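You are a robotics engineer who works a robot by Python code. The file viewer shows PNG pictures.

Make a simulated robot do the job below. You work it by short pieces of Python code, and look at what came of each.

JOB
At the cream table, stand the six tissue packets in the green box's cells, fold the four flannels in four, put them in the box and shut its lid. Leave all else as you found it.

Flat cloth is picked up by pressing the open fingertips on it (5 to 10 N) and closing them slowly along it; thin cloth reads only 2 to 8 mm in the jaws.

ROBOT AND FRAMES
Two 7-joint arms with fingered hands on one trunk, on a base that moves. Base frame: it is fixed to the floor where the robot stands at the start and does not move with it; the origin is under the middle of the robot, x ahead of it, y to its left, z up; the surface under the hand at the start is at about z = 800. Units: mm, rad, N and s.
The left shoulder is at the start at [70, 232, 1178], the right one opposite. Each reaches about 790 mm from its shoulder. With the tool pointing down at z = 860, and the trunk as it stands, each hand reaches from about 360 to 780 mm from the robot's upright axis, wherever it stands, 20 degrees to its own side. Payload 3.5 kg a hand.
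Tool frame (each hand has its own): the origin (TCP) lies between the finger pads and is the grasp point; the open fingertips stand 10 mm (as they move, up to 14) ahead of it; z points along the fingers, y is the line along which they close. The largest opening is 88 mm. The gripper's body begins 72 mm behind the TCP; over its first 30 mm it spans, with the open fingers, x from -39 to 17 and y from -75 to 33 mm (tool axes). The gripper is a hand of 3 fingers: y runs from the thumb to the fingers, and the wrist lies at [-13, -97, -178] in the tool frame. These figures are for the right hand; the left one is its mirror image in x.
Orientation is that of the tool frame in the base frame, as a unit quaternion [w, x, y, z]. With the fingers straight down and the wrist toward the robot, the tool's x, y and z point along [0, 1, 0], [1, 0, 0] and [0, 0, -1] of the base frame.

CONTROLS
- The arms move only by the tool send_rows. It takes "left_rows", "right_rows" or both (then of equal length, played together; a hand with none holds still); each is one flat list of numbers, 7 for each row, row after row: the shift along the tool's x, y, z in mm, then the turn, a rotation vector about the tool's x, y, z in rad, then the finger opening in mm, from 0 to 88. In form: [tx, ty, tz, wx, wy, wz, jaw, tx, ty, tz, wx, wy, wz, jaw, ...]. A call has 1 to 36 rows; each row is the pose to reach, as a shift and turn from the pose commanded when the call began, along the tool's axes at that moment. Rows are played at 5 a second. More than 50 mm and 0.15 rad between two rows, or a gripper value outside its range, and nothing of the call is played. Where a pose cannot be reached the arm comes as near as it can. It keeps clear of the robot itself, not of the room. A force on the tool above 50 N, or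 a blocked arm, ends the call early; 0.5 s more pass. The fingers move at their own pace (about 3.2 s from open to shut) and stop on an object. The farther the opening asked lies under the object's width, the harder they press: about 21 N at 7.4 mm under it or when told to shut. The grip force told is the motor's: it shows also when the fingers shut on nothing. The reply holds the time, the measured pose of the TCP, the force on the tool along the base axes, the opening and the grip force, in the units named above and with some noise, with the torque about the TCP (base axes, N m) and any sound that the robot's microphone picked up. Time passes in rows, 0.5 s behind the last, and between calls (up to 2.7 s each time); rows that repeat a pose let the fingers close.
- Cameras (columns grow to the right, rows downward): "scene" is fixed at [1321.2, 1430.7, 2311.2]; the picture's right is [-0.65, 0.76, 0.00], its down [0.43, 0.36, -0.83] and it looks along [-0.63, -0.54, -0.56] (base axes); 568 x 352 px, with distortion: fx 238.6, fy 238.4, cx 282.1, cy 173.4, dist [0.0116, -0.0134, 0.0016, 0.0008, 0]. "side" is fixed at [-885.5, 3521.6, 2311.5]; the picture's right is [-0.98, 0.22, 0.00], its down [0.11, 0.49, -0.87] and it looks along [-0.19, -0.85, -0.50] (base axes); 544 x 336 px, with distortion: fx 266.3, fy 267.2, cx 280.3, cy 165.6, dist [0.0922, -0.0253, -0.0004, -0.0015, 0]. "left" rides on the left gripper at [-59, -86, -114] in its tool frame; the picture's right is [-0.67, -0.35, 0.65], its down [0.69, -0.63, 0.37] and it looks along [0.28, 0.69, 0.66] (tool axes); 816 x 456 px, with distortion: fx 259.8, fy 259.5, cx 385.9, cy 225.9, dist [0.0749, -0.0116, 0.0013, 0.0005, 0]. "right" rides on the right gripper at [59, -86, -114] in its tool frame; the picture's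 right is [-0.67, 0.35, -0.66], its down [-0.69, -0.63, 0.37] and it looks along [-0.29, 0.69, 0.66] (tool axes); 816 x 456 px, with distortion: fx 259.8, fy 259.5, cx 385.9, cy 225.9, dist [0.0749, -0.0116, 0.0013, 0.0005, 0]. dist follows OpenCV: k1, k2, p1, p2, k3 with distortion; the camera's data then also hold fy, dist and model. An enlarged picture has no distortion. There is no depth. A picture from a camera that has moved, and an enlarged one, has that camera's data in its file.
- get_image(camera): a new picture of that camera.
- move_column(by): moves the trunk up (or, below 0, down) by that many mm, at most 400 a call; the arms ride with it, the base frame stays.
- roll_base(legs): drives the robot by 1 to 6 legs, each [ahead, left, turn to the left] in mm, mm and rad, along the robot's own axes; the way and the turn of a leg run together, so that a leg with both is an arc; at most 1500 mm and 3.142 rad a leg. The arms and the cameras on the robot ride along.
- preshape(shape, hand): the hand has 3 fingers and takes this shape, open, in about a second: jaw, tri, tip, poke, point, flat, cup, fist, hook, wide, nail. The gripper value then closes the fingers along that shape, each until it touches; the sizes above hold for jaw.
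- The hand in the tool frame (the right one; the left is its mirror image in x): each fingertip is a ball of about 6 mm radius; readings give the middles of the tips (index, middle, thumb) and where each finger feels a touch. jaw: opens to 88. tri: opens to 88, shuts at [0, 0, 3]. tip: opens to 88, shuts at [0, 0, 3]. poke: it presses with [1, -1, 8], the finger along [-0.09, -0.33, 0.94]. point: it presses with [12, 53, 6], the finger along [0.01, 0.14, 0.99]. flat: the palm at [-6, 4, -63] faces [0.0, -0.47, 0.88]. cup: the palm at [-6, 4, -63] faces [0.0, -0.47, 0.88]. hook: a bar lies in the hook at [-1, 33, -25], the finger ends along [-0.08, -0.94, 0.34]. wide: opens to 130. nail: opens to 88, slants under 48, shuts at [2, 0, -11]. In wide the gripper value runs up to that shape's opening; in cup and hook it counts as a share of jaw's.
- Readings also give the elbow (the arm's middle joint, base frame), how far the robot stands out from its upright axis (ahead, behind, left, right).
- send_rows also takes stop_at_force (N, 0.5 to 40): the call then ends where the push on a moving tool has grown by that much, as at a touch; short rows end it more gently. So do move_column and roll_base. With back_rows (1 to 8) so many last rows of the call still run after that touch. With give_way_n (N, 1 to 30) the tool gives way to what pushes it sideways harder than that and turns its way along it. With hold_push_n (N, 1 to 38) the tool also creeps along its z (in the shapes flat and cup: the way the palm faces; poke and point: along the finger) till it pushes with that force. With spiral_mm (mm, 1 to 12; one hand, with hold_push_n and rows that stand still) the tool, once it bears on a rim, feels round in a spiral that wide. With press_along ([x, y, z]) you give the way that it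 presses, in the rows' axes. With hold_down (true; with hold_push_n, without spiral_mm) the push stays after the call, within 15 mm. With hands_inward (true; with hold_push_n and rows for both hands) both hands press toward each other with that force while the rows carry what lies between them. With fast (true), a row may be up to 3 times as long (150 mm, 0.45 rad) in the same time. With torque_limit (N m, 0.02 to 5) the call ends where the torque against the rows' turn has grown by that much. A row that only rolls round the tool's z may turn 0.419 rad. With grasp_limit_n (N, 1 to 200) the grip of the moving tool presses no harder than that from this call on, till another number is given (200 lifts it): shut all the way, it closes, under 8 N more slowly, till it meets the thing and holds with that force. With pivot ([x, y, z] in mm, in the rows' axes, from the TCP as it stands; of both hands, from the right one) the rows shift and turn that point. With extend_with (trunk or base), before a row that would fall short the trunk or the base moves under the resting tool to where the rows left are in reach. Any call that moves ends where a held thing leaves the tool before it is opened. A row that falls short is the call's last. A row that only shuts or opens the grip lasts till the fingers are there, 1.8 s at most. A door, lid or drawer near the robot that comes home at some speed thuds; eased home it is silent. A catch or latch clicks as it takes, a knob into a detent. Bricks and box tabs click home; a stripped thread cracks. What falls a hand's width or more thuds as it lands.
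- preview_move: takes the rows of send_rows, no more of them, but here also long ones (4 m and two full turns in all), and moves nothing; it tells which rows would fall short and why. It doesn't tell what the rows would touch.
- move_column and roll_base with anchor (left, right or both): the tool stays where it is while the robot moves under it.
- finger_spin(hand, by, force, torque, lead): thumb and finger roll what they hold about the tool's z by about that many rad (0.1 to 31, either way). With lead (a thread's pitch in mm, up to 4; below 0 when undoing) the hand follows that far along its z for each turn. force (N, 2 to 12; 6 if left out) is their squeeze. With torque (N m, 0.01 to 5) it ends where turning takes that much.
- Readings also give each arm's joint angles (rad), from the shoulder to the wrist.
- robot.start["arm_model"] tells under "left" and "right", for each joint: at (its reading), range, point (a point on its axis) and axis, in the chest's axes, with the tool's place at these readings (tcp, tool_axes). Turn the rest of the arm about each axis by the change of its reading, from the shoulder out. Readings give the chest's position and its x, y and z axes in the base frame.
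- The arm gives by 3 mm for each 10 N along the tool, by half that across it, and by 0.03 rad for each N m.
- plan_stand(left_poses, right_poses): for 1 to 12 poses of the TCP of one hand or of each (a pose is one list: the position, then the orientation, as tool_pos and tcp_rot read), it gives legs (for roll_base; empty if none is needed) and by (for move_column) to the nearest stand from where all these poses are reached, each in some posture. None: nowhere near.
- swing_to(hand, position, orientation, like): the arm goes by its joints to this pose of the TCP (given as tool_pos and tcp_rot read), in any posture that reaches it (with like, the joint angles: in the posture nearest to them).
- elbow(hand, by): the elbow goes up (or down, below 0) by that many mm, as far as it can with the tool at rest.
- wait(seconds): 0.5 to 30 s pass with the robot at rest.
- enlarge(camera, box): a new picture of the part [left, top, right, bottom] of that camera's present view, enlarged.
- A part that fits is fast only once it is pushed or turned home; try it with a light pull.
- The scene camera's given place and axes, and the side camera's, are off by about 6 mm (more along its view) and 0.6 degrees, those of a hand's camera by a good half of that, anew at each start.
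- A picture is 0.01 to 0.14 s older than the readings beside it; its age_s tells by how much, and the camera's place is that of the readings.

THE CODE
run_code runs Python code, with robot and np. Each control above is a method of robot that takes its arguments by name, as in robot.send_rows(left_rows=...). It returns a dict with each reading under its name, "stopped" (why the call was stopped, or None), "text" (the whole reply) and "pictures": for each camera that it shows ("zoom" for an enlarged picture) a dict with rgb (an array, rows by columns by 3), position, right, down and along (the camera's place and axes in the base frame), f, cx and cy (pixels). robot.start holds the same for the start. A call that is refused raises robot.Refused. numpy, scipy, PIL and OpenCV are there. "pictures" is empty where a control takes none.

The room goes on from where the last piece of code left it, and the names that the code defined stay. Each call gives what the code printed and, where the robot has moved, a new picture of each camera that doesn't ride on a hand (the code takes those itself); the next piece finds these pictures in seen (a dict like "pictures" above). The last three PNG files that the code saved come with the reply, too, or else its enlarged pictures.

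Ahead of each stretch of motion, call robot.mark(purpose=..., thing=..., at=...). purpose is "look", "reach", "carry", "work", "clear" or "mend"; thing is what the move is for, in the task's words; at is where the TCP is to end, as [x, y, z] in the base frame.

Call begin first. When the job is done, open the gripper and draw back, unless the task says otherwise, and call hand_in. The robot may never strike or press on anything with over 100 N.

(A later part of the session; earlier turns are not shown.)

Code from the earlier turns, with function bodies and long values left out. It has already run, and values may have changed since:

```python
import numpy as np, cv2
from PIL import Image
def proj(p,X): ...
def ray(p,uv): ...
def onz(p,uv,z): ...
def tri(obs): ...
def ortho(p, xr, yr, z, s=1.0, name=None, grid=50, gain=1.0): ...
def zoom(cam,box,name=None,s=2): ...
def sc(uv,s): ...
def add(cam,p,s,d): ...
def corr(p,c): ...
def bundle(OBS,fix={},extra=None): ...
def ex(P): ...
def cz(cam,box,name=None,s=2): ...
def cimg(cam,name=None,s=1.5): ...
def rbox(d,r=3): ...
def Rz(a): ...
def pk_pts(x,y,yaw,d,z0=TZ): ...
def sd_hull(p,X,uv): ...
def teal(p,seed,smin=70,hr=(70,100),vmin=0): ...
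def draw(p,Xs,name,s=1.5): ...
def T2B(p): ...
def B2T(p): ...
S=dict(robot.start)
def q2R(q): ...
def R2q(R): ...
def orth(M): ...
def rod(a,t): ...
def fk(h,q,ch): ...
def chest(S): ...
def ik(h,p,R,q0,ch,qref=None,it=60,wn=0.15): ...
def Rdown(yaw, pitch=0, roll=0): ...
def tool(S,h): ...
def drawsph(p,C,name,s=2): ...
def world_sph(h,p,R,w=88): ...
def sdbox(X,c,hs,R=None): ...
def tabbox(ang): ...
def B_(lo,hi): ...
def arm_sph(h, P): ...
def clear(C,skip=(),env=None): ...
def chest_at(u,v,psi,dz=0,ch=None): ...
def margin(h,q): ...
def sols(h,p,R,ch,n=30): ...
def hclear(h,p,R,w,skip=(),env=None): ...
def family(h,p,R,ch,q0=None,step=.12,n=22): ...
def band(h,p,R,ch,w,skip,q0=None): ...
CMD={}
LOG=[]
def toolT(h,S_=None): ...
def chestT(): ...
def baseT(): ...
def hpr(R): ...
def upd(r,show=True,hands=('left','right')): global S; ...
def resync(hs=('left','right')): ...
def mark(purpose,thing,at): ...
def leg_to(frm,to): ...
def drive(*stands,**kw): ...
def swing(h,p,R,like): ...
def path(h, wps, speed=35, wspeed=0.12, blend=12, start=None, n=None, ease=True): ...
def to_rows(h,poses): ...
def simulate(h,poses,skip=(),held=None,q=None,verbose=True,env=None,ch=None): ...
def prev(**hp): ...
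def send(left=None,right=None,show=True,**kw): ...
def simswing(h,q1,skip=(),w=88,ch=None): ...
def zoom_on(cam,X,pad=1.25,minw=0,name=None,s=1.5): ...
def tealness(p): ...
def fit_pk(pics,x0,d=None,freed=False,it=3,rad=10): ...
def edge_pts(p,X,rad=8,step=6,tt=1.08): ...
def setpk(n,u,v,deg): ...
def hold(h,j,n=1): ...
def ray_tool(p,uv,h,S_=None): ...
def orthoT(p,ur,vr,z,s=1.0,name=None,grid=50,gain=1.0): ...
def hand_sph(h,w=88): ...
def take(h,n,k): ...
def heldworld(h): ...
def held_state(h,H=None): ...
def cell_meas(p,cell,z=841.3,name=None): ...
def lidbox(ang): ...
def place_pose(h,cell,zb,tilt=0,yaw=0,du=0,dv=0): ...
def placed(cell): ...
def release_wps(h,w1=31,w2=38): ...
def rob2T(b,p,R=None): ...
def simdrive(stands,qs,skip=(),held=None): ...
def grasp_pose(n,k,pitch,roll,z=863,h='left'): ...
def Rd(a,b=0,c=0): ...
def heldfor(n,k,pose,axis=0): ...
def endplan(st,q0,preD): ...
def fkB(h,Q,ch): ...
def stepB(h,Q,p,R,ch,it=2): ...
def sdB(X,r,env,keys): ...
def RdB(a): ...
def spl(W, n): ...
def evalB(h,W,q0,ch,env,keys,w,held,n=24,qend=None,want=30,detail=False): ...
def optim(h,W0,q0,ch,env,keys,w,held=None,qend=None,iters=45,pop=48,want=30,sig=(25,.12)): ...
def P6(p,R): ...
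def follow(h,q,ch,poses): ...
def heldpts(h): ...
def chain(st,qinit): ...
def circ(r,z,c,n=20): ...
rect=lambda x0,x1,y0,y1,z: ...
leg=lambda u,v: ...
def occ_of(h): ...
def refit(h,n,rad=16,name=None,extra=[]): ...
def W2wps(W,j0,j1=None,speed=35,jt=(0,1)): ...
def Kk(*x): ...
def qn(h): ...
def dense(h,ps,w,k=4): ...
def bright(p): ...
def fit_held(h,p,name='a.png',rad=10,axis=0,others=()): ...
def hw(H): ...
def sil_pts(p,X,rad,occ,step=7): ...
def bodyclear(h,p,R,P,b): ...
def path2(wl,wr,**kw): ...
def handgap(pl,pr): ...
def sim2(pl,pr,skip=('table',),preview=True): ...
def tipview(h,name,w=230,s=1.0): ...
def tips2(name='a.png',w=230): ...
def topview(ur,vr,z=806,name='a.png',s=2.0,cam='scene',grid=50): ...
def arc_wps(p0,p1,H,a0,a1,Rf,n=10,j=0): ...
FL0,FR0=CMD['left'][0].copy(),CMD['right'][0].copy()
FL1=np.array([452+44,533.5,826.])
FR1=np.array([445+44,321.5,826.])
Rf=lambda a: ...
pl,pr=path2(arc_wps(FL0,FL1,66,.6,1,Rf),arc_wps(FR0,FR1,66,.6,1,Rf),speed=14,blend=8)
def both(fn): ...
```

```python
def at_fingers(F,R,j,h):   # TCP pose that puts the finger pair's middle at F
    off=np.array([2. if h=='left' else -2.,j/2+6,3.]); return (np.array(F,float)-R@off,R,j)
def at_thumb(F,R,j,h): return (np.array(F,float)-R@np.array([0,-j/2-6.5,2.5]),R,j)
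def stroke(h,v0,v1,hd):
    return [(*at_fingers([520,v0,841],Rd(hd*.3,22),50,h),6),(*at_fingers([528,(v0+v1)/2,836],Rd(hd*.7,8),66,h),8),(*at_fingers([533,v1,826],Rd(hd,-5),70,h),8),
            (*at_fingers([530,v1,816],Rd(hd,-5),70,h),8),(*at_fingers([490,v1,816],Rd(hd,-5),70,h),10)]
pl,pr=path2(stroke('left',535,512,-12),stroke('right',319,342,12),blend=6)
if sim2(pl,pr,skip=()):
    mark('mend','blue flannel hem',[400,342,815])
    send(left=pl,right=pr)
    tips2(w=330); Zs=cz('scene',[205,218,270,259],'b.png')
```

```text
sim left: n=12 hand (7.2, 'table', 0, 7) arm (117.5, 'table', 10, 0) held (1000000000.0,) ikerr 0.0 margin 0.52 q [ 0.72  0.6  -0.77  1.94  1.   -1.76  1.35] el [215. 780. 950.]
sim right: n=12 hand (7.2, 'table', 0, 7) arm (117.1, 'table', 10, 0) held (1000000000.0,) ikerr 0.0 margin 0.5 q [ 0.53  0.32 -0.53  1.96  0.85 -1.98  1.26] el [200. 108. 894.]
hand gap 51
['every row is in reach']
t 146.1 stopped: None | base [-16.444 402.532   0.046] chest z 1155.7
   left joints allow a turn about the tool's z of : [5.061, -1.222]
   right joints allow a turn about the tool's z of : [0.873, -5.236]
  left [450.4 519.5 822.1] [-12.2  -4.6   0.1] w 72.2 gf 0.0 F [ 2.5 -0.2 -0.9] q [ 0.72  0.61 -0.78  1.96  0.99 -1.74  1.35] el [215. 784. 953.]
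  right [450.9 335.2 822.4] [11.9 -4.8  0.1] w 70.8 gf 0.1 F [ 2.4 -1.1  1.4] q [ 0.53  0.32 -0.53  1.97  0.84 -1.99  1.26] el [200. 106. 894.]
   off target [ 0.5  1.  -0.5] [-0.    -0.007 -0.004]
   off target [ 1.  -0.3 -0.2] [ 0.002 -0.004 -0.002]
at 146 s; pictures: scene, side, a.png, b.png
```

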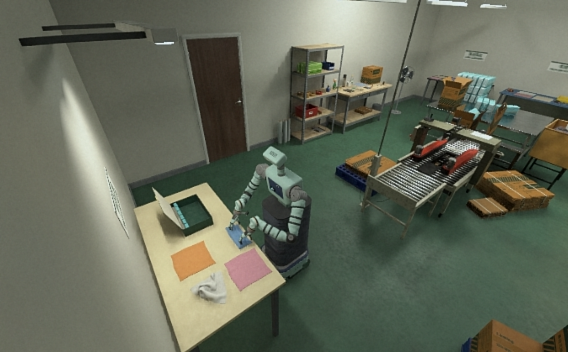

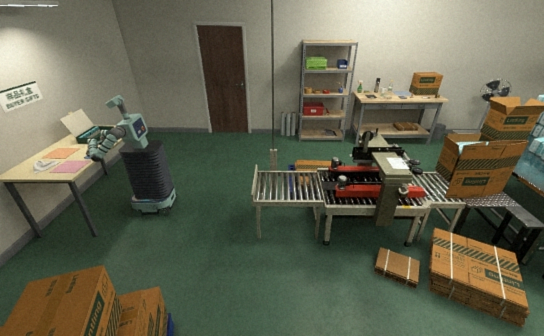

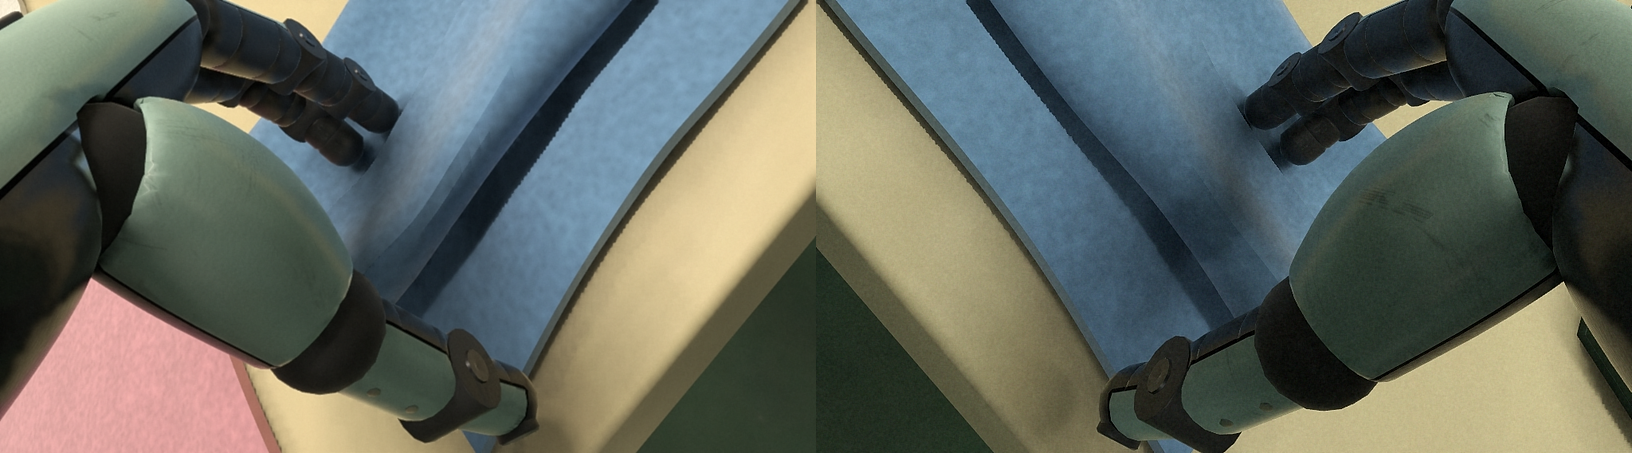

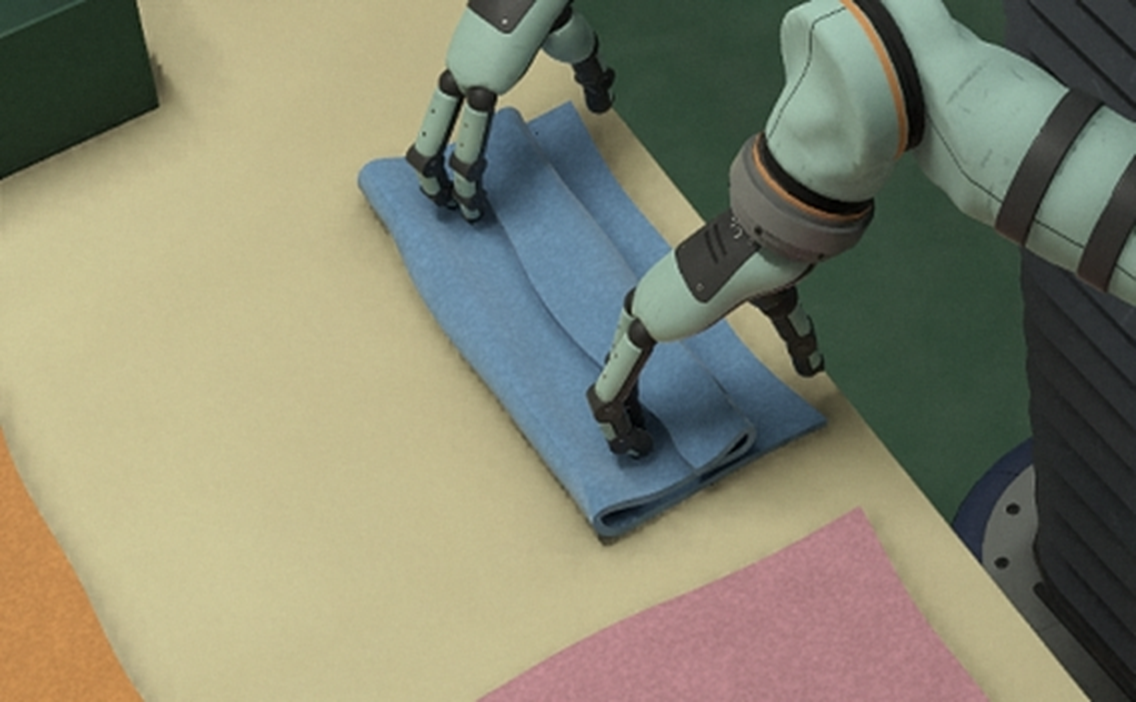

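```python
p_=topview((380,580),(260,580),z=812,s=3.5,grid=20,name='a.png')
L5=cimg('left'); R5=cimg('right')
a=orthoT(L5,(390,560),(330,560),812,3,None,20); b=orthoT(R5,(390,560),(290,520),812,3,None,20); Image.fromarray(np.hstack([a,b])).save('b.png')
Zs=zoom_on('side',T2B([[410,550,800],[540,550,830],[410,300,800],[540,300,830]]),pad=1.1,name='c.png',s=2)
```

```text
at 146 s; pictures: a.png, b.png, c.png
```

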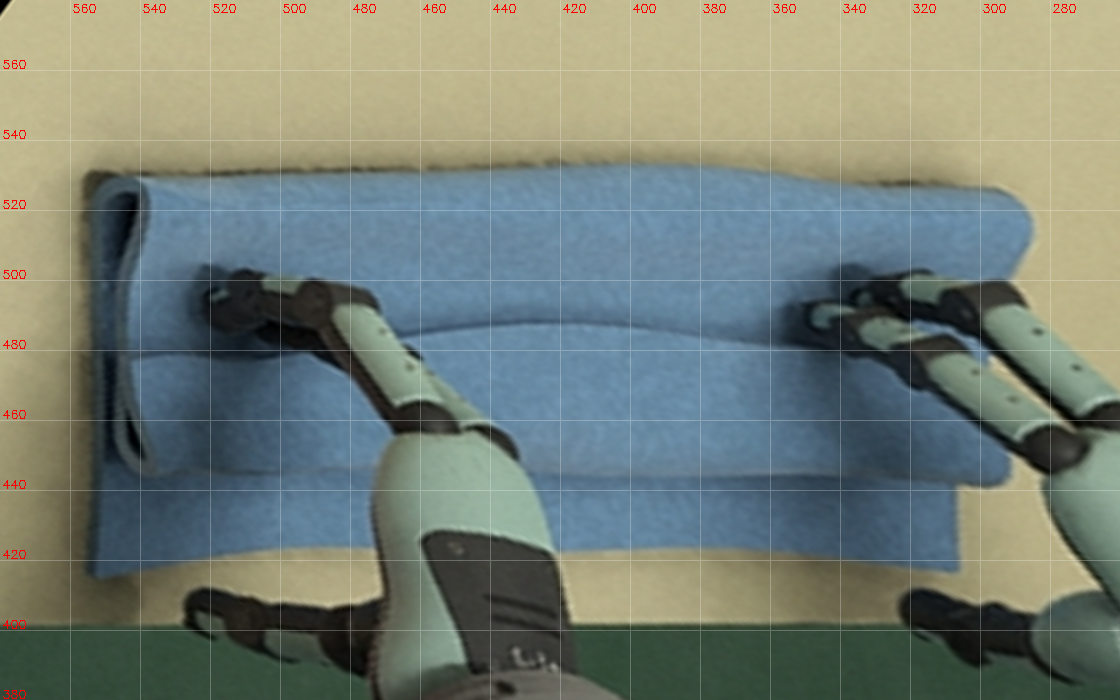

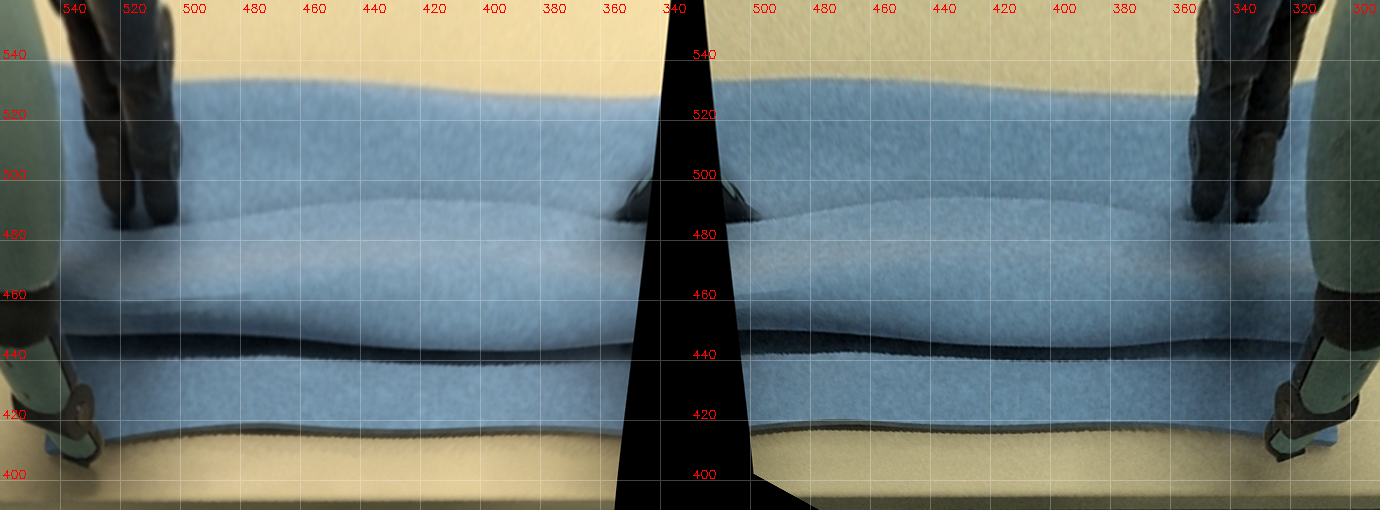

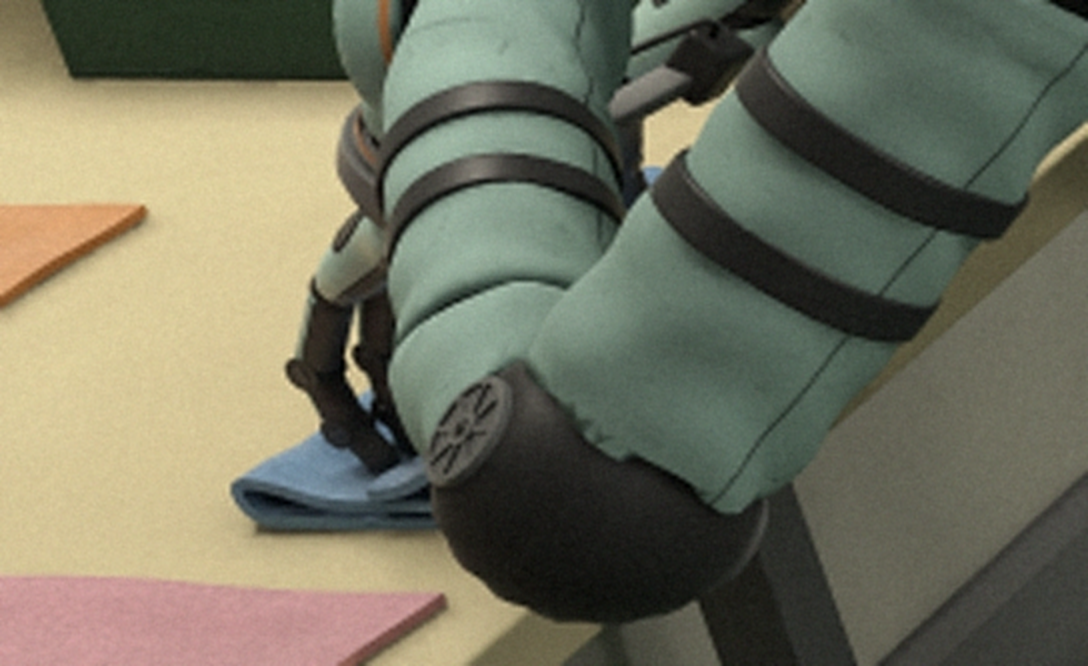

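```python
def pinned(h,F,zt,j,hd):
    d=j+12.5; return at_fingers(F,Rd(hd,-np.degrees(np.arcsin((zt-F[2]-0.5)/d))),j,h)
def unfurl(h,v,hd):
    F=np.array([497,v,812.5])
    a=path(h,[(*at_fingers([494,v,832],Rd(hd,-10),55,h),5),(*at_fingers([497,v,833],Rd(hd,-12),12,h),.6),(*pinned(h,F,817.5,12,hd),6)],blend=5,n=16)
    js=[12,12]+list(np.linspace(17,82,14))
    return a+[pinned(h,F,np.interp(j,[45,82],[817.5,815]),j,hd) for j in js]
pl,pr=unfurl('left',512,-9),unfurl('right',342,9)
print([round(p[2]) for p in pl])
if sim2(pl,pr,skip=()):
    send(left=pl[:17],right=pr[:17])
    tips2(w=330); Zs=cz('scene',[210,218,275,259],'b.png')
```

```text
[60, 53, 50, 47, 44, 40, 37, 34, 31, 28, 24, 21, 18, 15, 12, 12, 12, 12, 17, 22, 27, 32, 37, 42, 47, 52, 57, 62, 67, 72, 77, 82]
sim left: n=32 hand (3.7, 'table', 0, 15) arm (149.3, 'table', 8, 18) held (1000000000.0,) ikerr 0.0 margin 0.55 q [ 0.68  0.59 -0.79  1.97  0.87 -1.72  1.41] el [206. 781. 943.]
sim right: n=32 hand (3.7, 'table', 0, 15) arm (127.7, 'table', 7, 15) held (1000000000.0,) ikerr 0.0 margin 0.54 q [ 0.5   0.33 -0.57  1.98  0.72 -1.9   1.29] el [190. 104. 889.]
hand gap 24
['every row is in reach']
t 149.9 stopped: None | base [-16.542 402.51    0.046] chest z 1155.7
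   left joints allow a turn about the tool's z of : [2.269, -1.047]
   right joints allow a turn about the tool's z of : [1.047, -2.443]
  left [485.7 512.4 817.9] [ -9.3 -10.5   0.2] w 13.4 gf 5.0 F [2.  0.2 2.8] q [ 0.83  0.53 -0.76  1.73  1.1  -1.79  1.34] el [245. 755. 964.]
  right [487.  342.  818.2] [  8.9 -10.3  -0.1] w 11.2 gf 0.1 F [-0.5  0.7  3.4] q [ 0.65  0.26 -0.48  1.75  0.91 -2.03  1.26] el [231. 134. 908.]
   off target [0.1 0.6 0.2] [ 0.003 -0.001 -0.006]
   off target [ 1.4 -0.3  0.5] [-0.001 -0.005 -0.002]
at 150 s; pictures: scene, side, a.png, b.png
```

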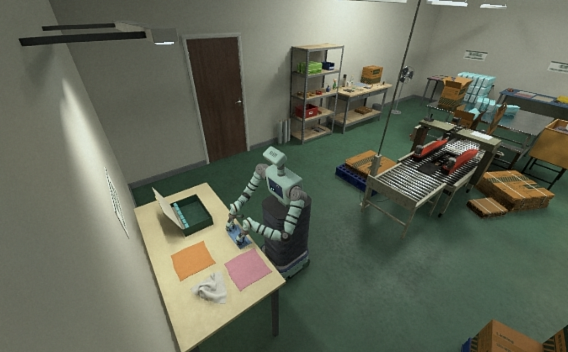

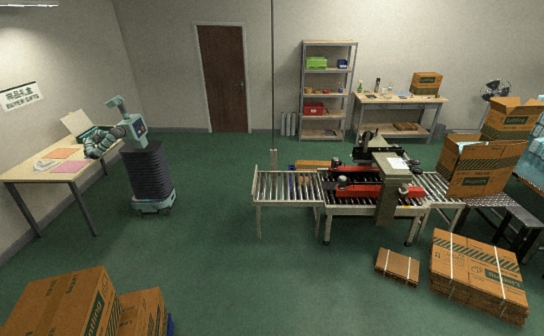

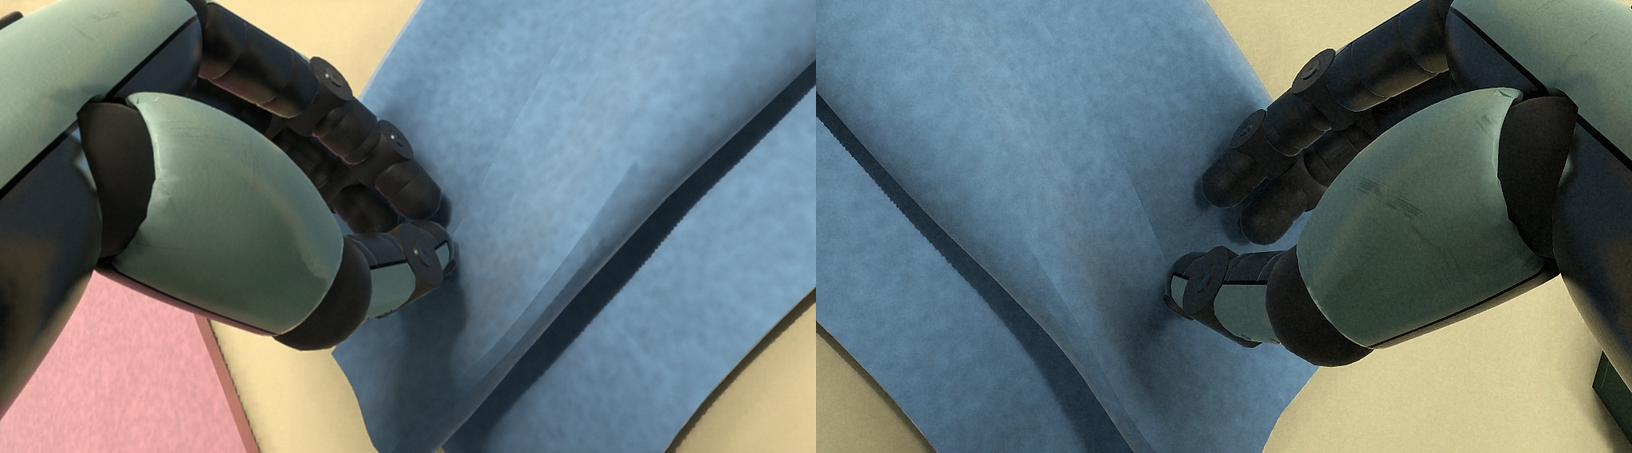

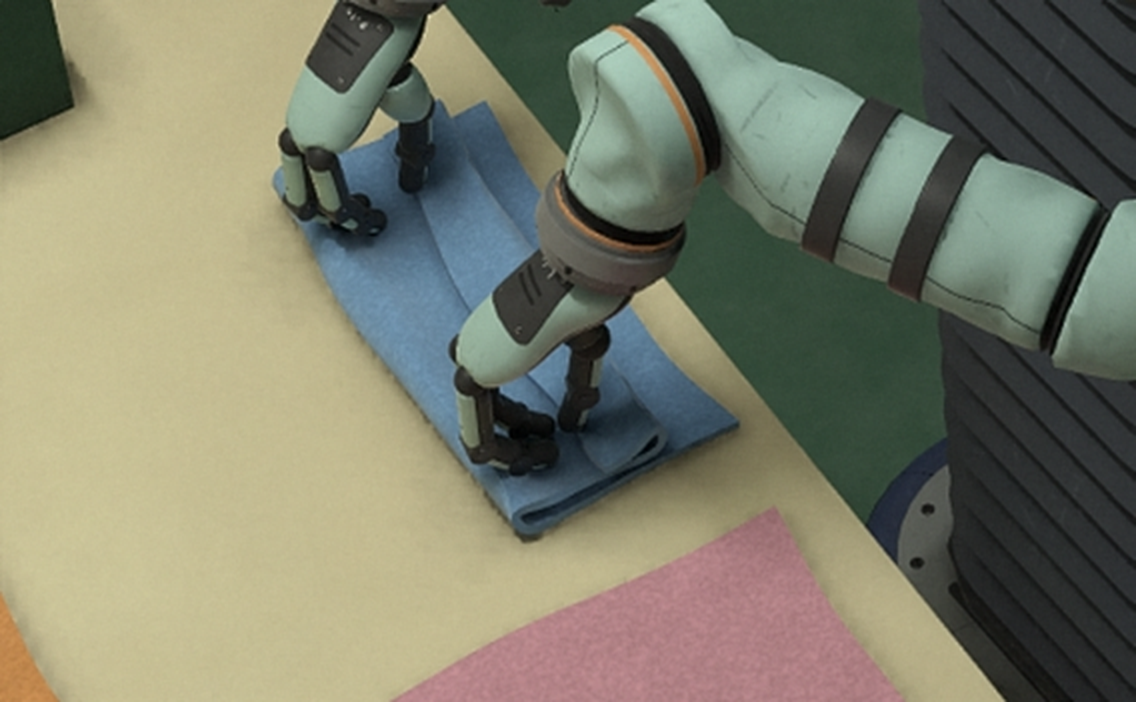

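```python
def tipsT(h):
    p,R=toolT(h); return (np.array(S[h+'_fingertips'])@R.T+p).round(1)
for h in('left','right'): print(S[h+'_fingertips'],tipsT(h).tolist())
print([l for l in LOG[-1].split('\n') if 'touch' in l])
tips2(w=140)
```

```text
[[-4.4, 9.1, 1.6], [8.8, 10.8, 2.0], [0.1, -8.5, 1.2]] [[493.5, 506.7, 814.6], [497.2, 519.4, 814.0], [477.2, 513.9, 818.3]]
[[5.3, 10.4, 2.8], [-9.4, 12.1, 2.8], [-0.2, -12.7, 1.8]] [[495.8, 348.7, 813.6], [499.7, 334.4, 813.3], [474.3, 339.8, 818.7]]
[]
at 150 s; pictures: a.png
```

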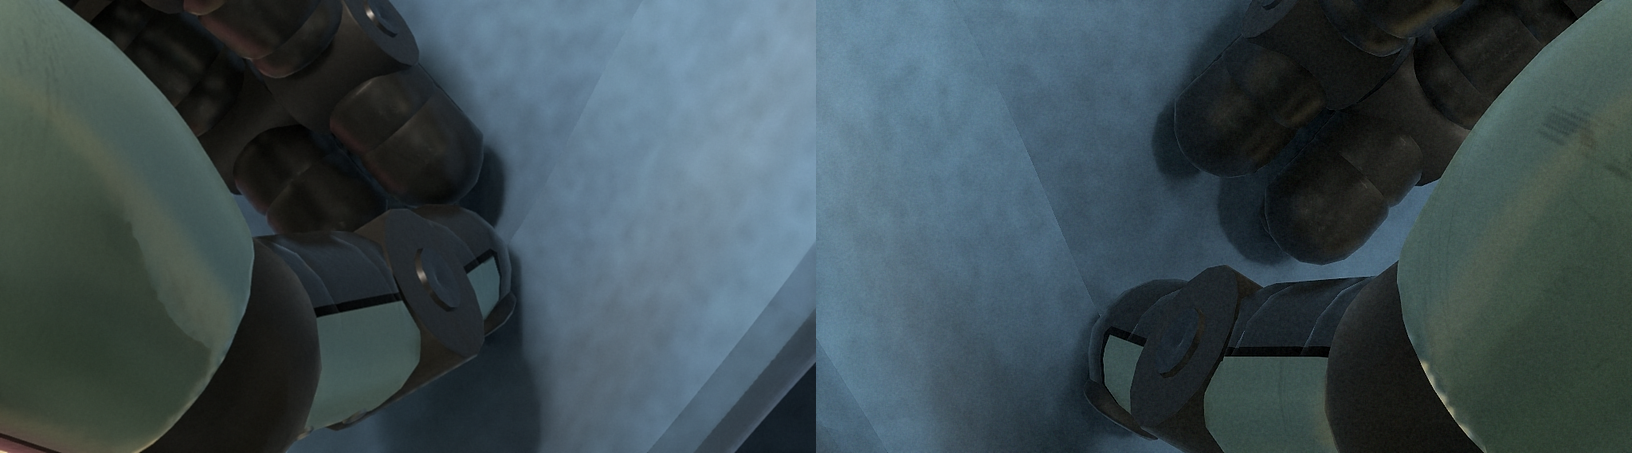

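```python
dn=np.array([0,0,-1.2])
pl2=[(p+dn,R,j) for p,R,j in pl[17:]]; pr2=[(p+dn,R,j) for p,R,j in pr[17:]]
send(left=pl2[:8],right=pr2[:8])
for h in('left','right'): print(tipsT(h).tolist())
tips2(w=260); Zs=cz('scene',[210,218,275,259],'b.png')
```

```text
t 152.2 stopped: None | base [-16.444 402.532   0.046] chest z 1155.7
   left joints allow a turn about the tool's z of : [5.061, -1.396]
   right joints allow a turn about the tool's z of : [0.873, -5.236]
  left [468.8 515.1 817.2] [-9.4 -3.8  0.3] w 48.9 gf 7.1 F [ 3.5 -0.5  4.5] q [ 0.74  0.57 -0.78  1.88  0.94 -1.73  1.37] el [222. 771. 951.]
  right [469.5 339.2 816.8] [ 9.  -4.  -0.3] w 41.4 gf 11.6 F [1.4 1.4 4.8] q [ 0.56  0.3  -0.53  1.89  0.78 -1.94  1.26] el [207. 116. 896.]
   off target [0.9 0.5 0.7] [ 0.005 -0.008 -0.007]
   off target [ 1.7 -0.2  0.3] [-0.005 -0.004  0.001]
[[499.5, 504.8, 812.2], [502.5, 518.9, 812.1], [440.9, 520.1, 817.5]]
[[493.7, 348.6, 811.4], [499.7, 334.9, 811.6], [447.2, 335.5, 816.7]]
at 153 s; pictures: scene, side, a.png, b.png
```

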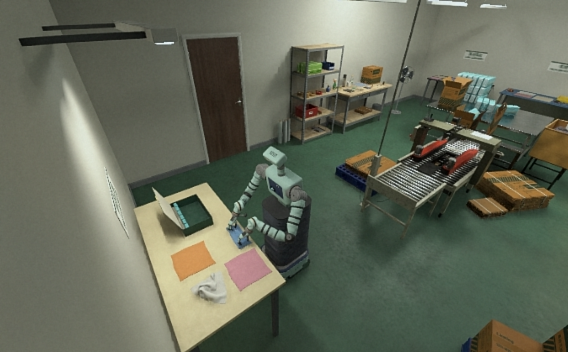

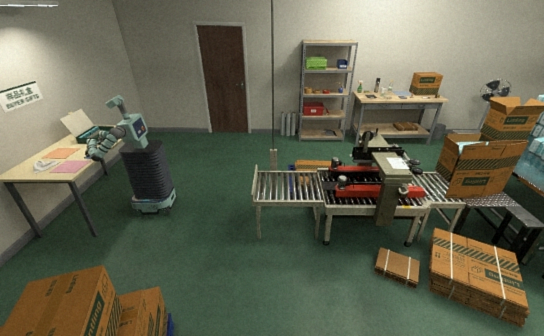

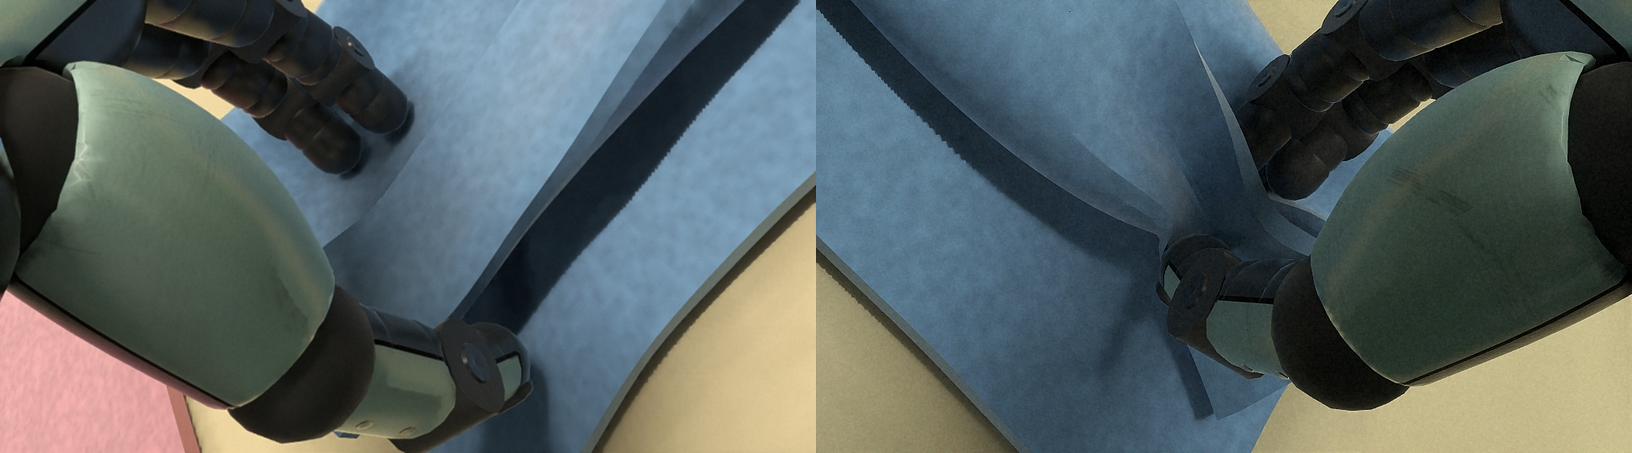

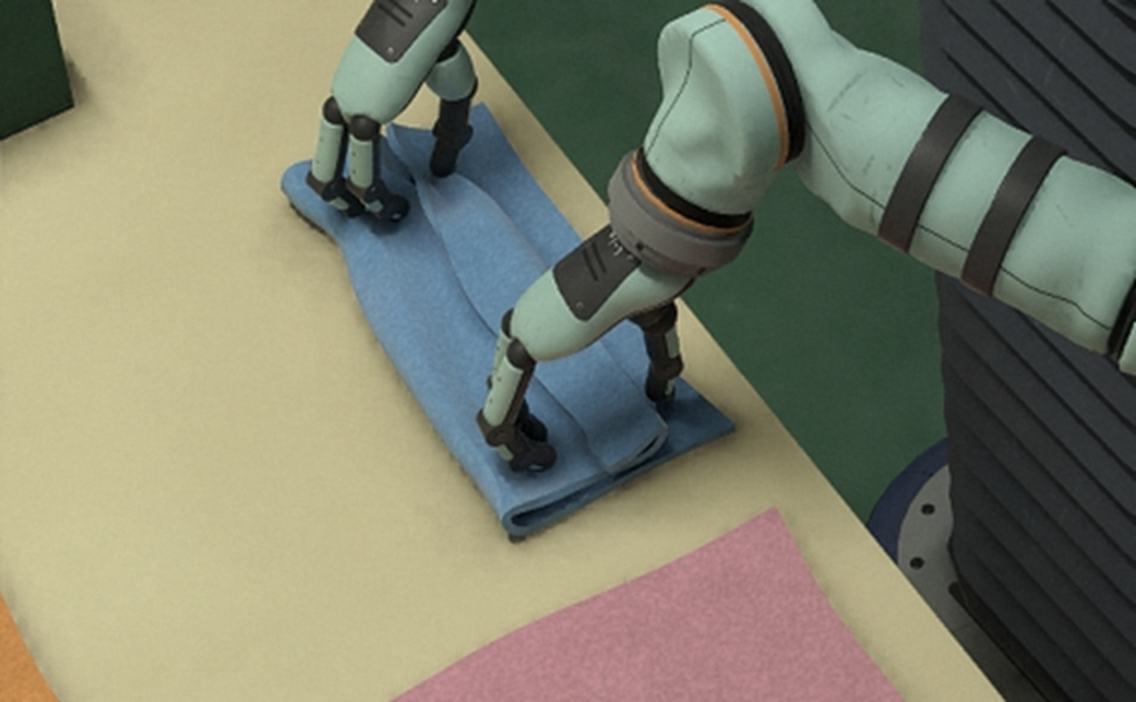

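```python
send(right=[(p+[0,0,1.0],R,j) for p,R,j in pr2[8:]]+[(pr2[-1][0]+[0,0,1.],pr2[-1][1],82)])
for h in('left','right'): print(tipsT(h).tolist())
tips2(w=300); Zs=cz('scene',[210,218,275,259],'b.png')
```

```text
t 156.0 stopped: None | base [-16.542 402.51    0.046] chest z 1155.7
   right joints allow a turn about the tool's z of : [0.873, -5.236]
  right [451.5 336.8 816.2] [ 9.1 -1.  -0.2] w 79.4 gf 0.0 F [ 1.7 -0.   3.6] q [ 0.49  0.32 -0.56  1.98  0.71 -1.91  1.28] el [188. 106. 888.]
   off target [ 1.2  0.2 -0.1] [-0.003 -0.005  0.002]
[[496.7, 505.0, 812.4], [497.7, 519.3, 811.9], [439.4, 519.7, 817.4]]
[[496.0, 349.5, 811.8], [500.0, 335.7, 812.7], [404.5, 329.0, 815.7]]
at 156 s; pictures: scene, side, a.png, b.png
```

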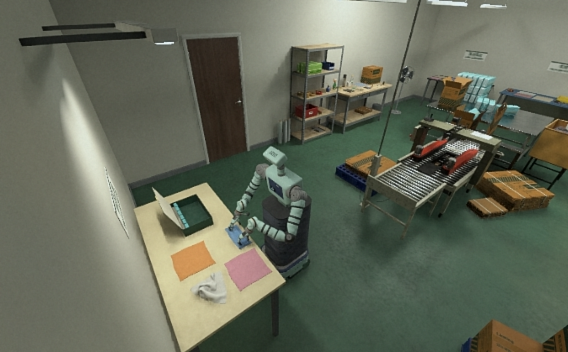

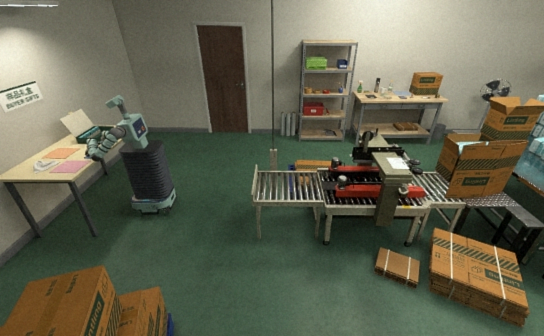

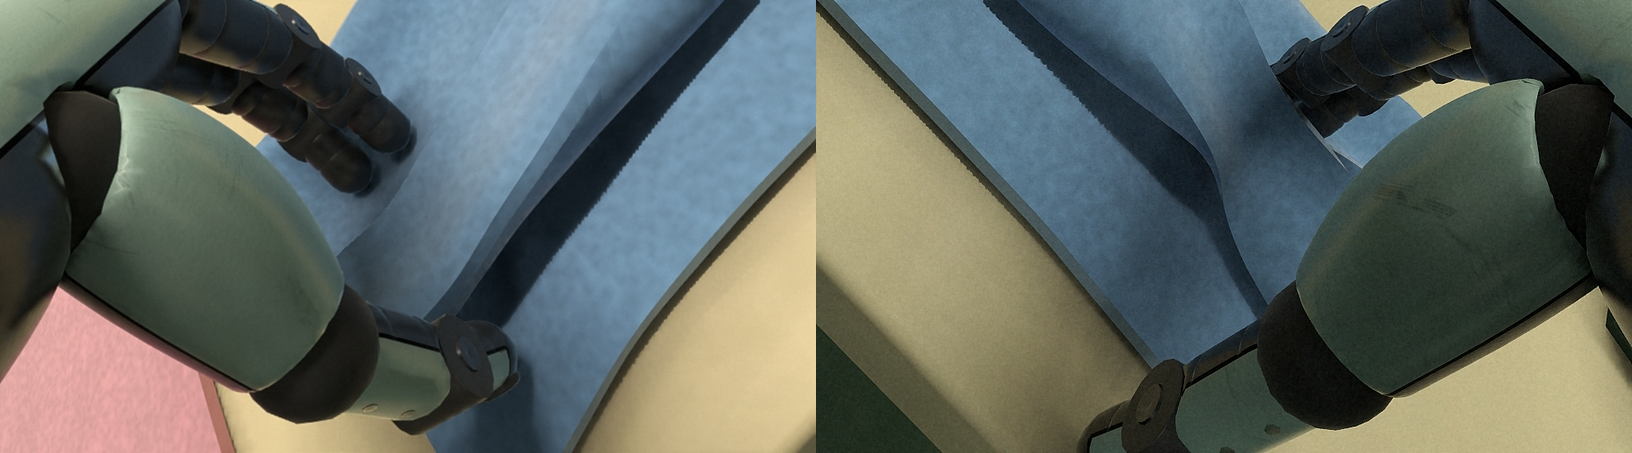

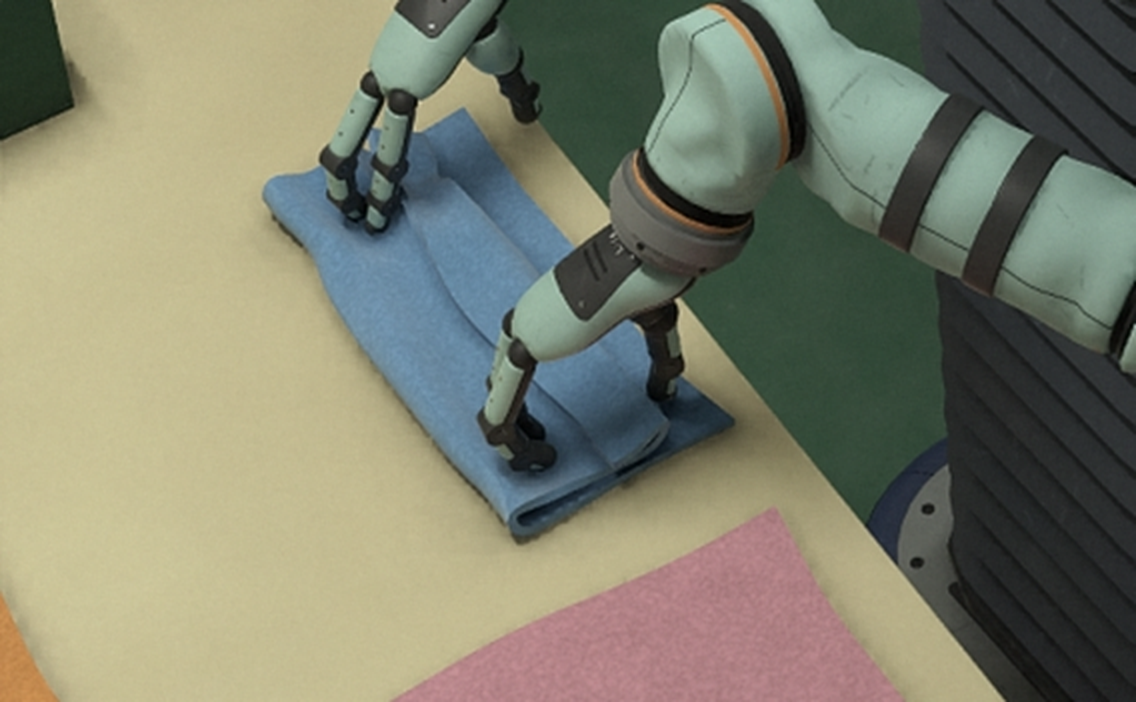

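```python
resync()
gL=np.array([521,534,835.]); gR=np.array([521,322,835.])
pl,pr=path2([(CMD['left'][0]+[6,0,24],None,48,10),(gL+[-10,0,8],Rd(0,-4),30,12),(gL,Rd(0,-4),30,8)],[(CMD['right'][0]+[8,0,24],None,70,10),(gR+[-10,0,8],Rd(0,-4),34,8),(gR,Rd(0,-4),30,8)],blend=8)
if sim2(pl,pr,skip=()):
    mark('mend','blue flannel',gR-[0,0,22])
    send(left=pl,right=pr)
    p_=topview((380,580),(260,580),z=812,s=3.5,grid=20,name='a.png'); tips2('b.png',w=300)
```

```text
sim left: n=12 hand (7.0, 'table', 0, 0) arm (151.8, 'table', 9, 0) held (1000000000.0,) ikerr 0.0 margin 0.63 q [ 0.84  0.53 -0.72  1.69  0.97 -1.75  1.42] el [247. 756. 967.]
sim right: n=12 hand (9.8, 'table', 0, 0) arm (129.1, 'table', 7, 11) held (1000000000.0,) ikerr 0.0 margin 0.53 q [ 0.67  0.27 -0.44  1.72  0.77 -1.95  1.32] el [237. 132. 914.]
hand gap 39
['every row is in reach']
t 159.2 stopped: None | base [-16.542 402.51    0.046] chest z 1155.4
   left joints allow a turn about the tool's z of : [2.269, -1.571]
   right joints allow a turn about the tool's z of : [1.047, -2.618]
  left [520.9 534.4 833.5] [-0.1 -4.2 -0.1] w 30.0 gf 0.0 F [ 1.5 -0.1  0. ] q [ 0.84  0.55 -0.73  1.71  0.98 -1.75  1.44] el [247. 759. 969.]
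  right [521.1 321.5 834. ] [ 0.1 -4.1  0.4] w 29.8 gf 0.0 F [-1.5  0.2  1.3] q [ 0.67  0.27 -0.44  1.74  0.78 -1.96  1.32] el [236. 131. 912.]
   off target [-0.1  0.4 -1.5] [-0.002  0.004 -0.001]
   off target [ 0.1 -0.5 -1. ] [0.006 0.002 0.002]
at 159 s; pictures: scene, side, a.png, b.png
```

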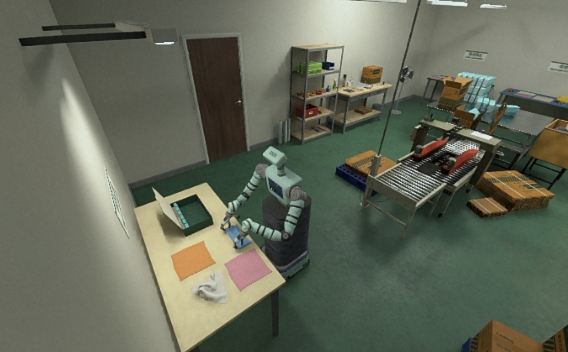

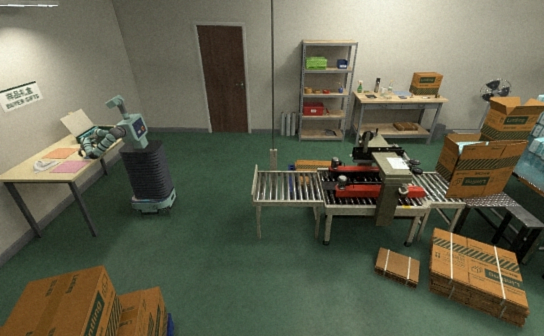

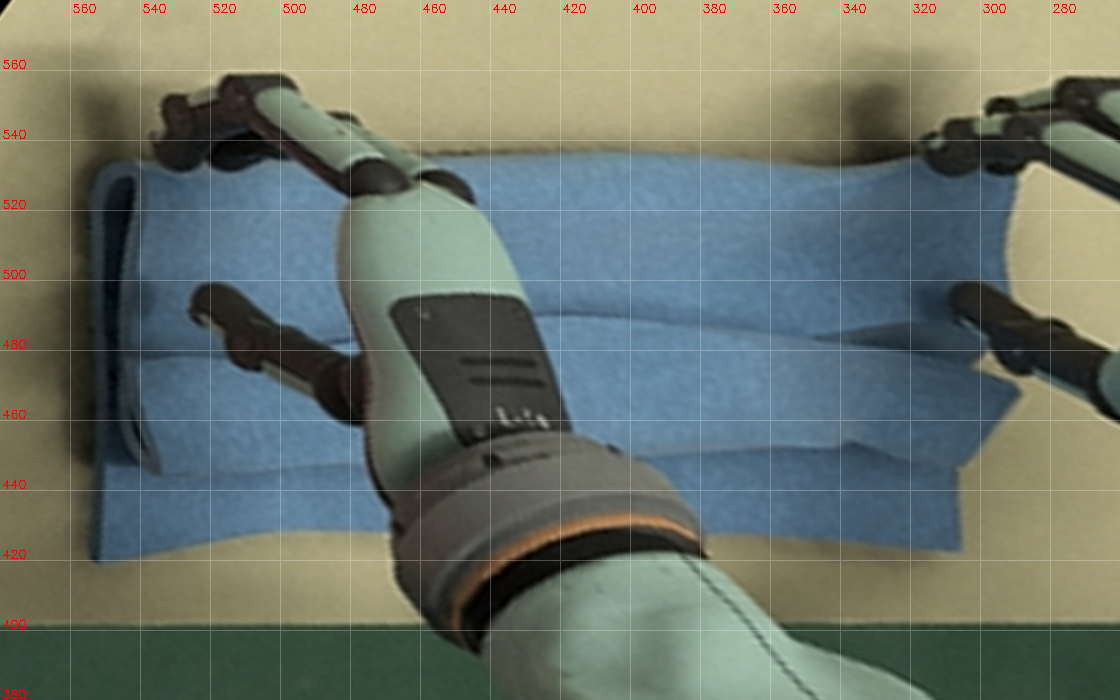

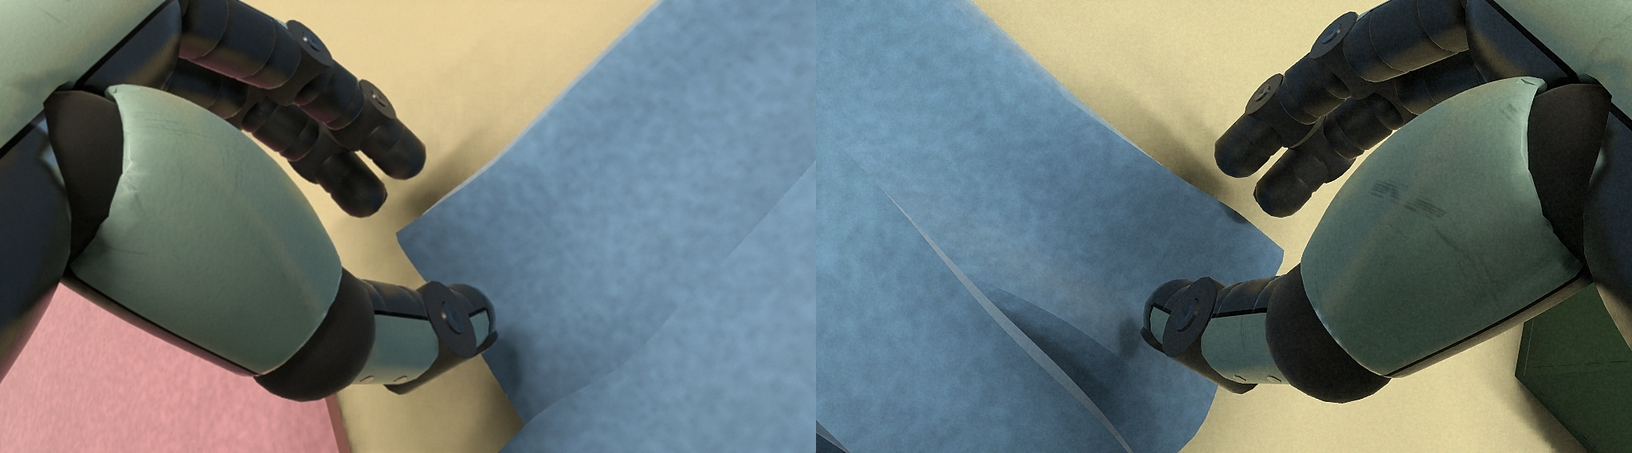

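```python
def pinch(hs,j0,force=7,wait=4,step=4.5):
    js=[j0]*wait+list(np.arange(j0-step,0,-step))+[0,0]
    r=send(**{h:[(CMD[h][0],CMD[h][1],j) for j in js] for h in hs},hold_push_n=force,grasp_limit_n=200)
    for h in hs:
        CMD[h][0]=CMD[h][0]+CMD[h][1][:,2]*2.8; print(h,'tips',tipsT(h).tolist())
    return r
gL=np.array([524,534,816.]); gR=np.array([524,323,816.])
pl,pr=path2([(gL,Rd(0,-4),30,10)],[(gR,Rd(0,-4),30,10)],blend=5)
send(left=pl,right=pr,show=False)
pinch(('left','right'),30,6)
tips2('b.png',w=230); Zs=cz('scene',[210,218,275,259],'c.png')
```

```text
t 164.3 stopped: None | base [-16.542 402.51    0.046] chest z 1155.5
   left_mean force : [1.36, -1.82, 5.01]
   right_mean force : [0.61, 0.41, 5.09]
   left joints allow a turn about the tool's z of : [2.094, -1.745]
   right joints allow a turn about the tool's z of : [1.047, -2.443]
  left [523.8 534.3 812.7] [-0.1 -4.2 -0.1] w 6.3 gf 21.1 F [ 2.3 -1.9  4.6] q [ 0.83  0.53 -0.75  1.66  0.92 -1.67  1.4 ] el [244. 756. 963.]
  right [523.6 322.7 812.3] [ 0.1 -4.   0.3] w 7.6 gf 21.0 F [0.5 0.8 6. ] q [ 0.65  0.28 -0.47  1.69  0.72 -1.86  1.3 ] el [233. 127. 910.]
   off target [-0.2  0.3 -3.3] [-0.002  0.004 -0.001]
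   off target [-0.4 -0.3 -3.7] [0.005 0.001 0.002]
left tips [[530.9, 530.3, 809.5], [531.5, 543.1, 810.2], [517.0, 535.9, 812.4]]
right tips [[531.5, 328.6, 809.0], [532.5, 314.1, 809.4], [517.1, 324.2, 812.1]]
at 164 s; pictures: scene, side, b.png, c.png
```

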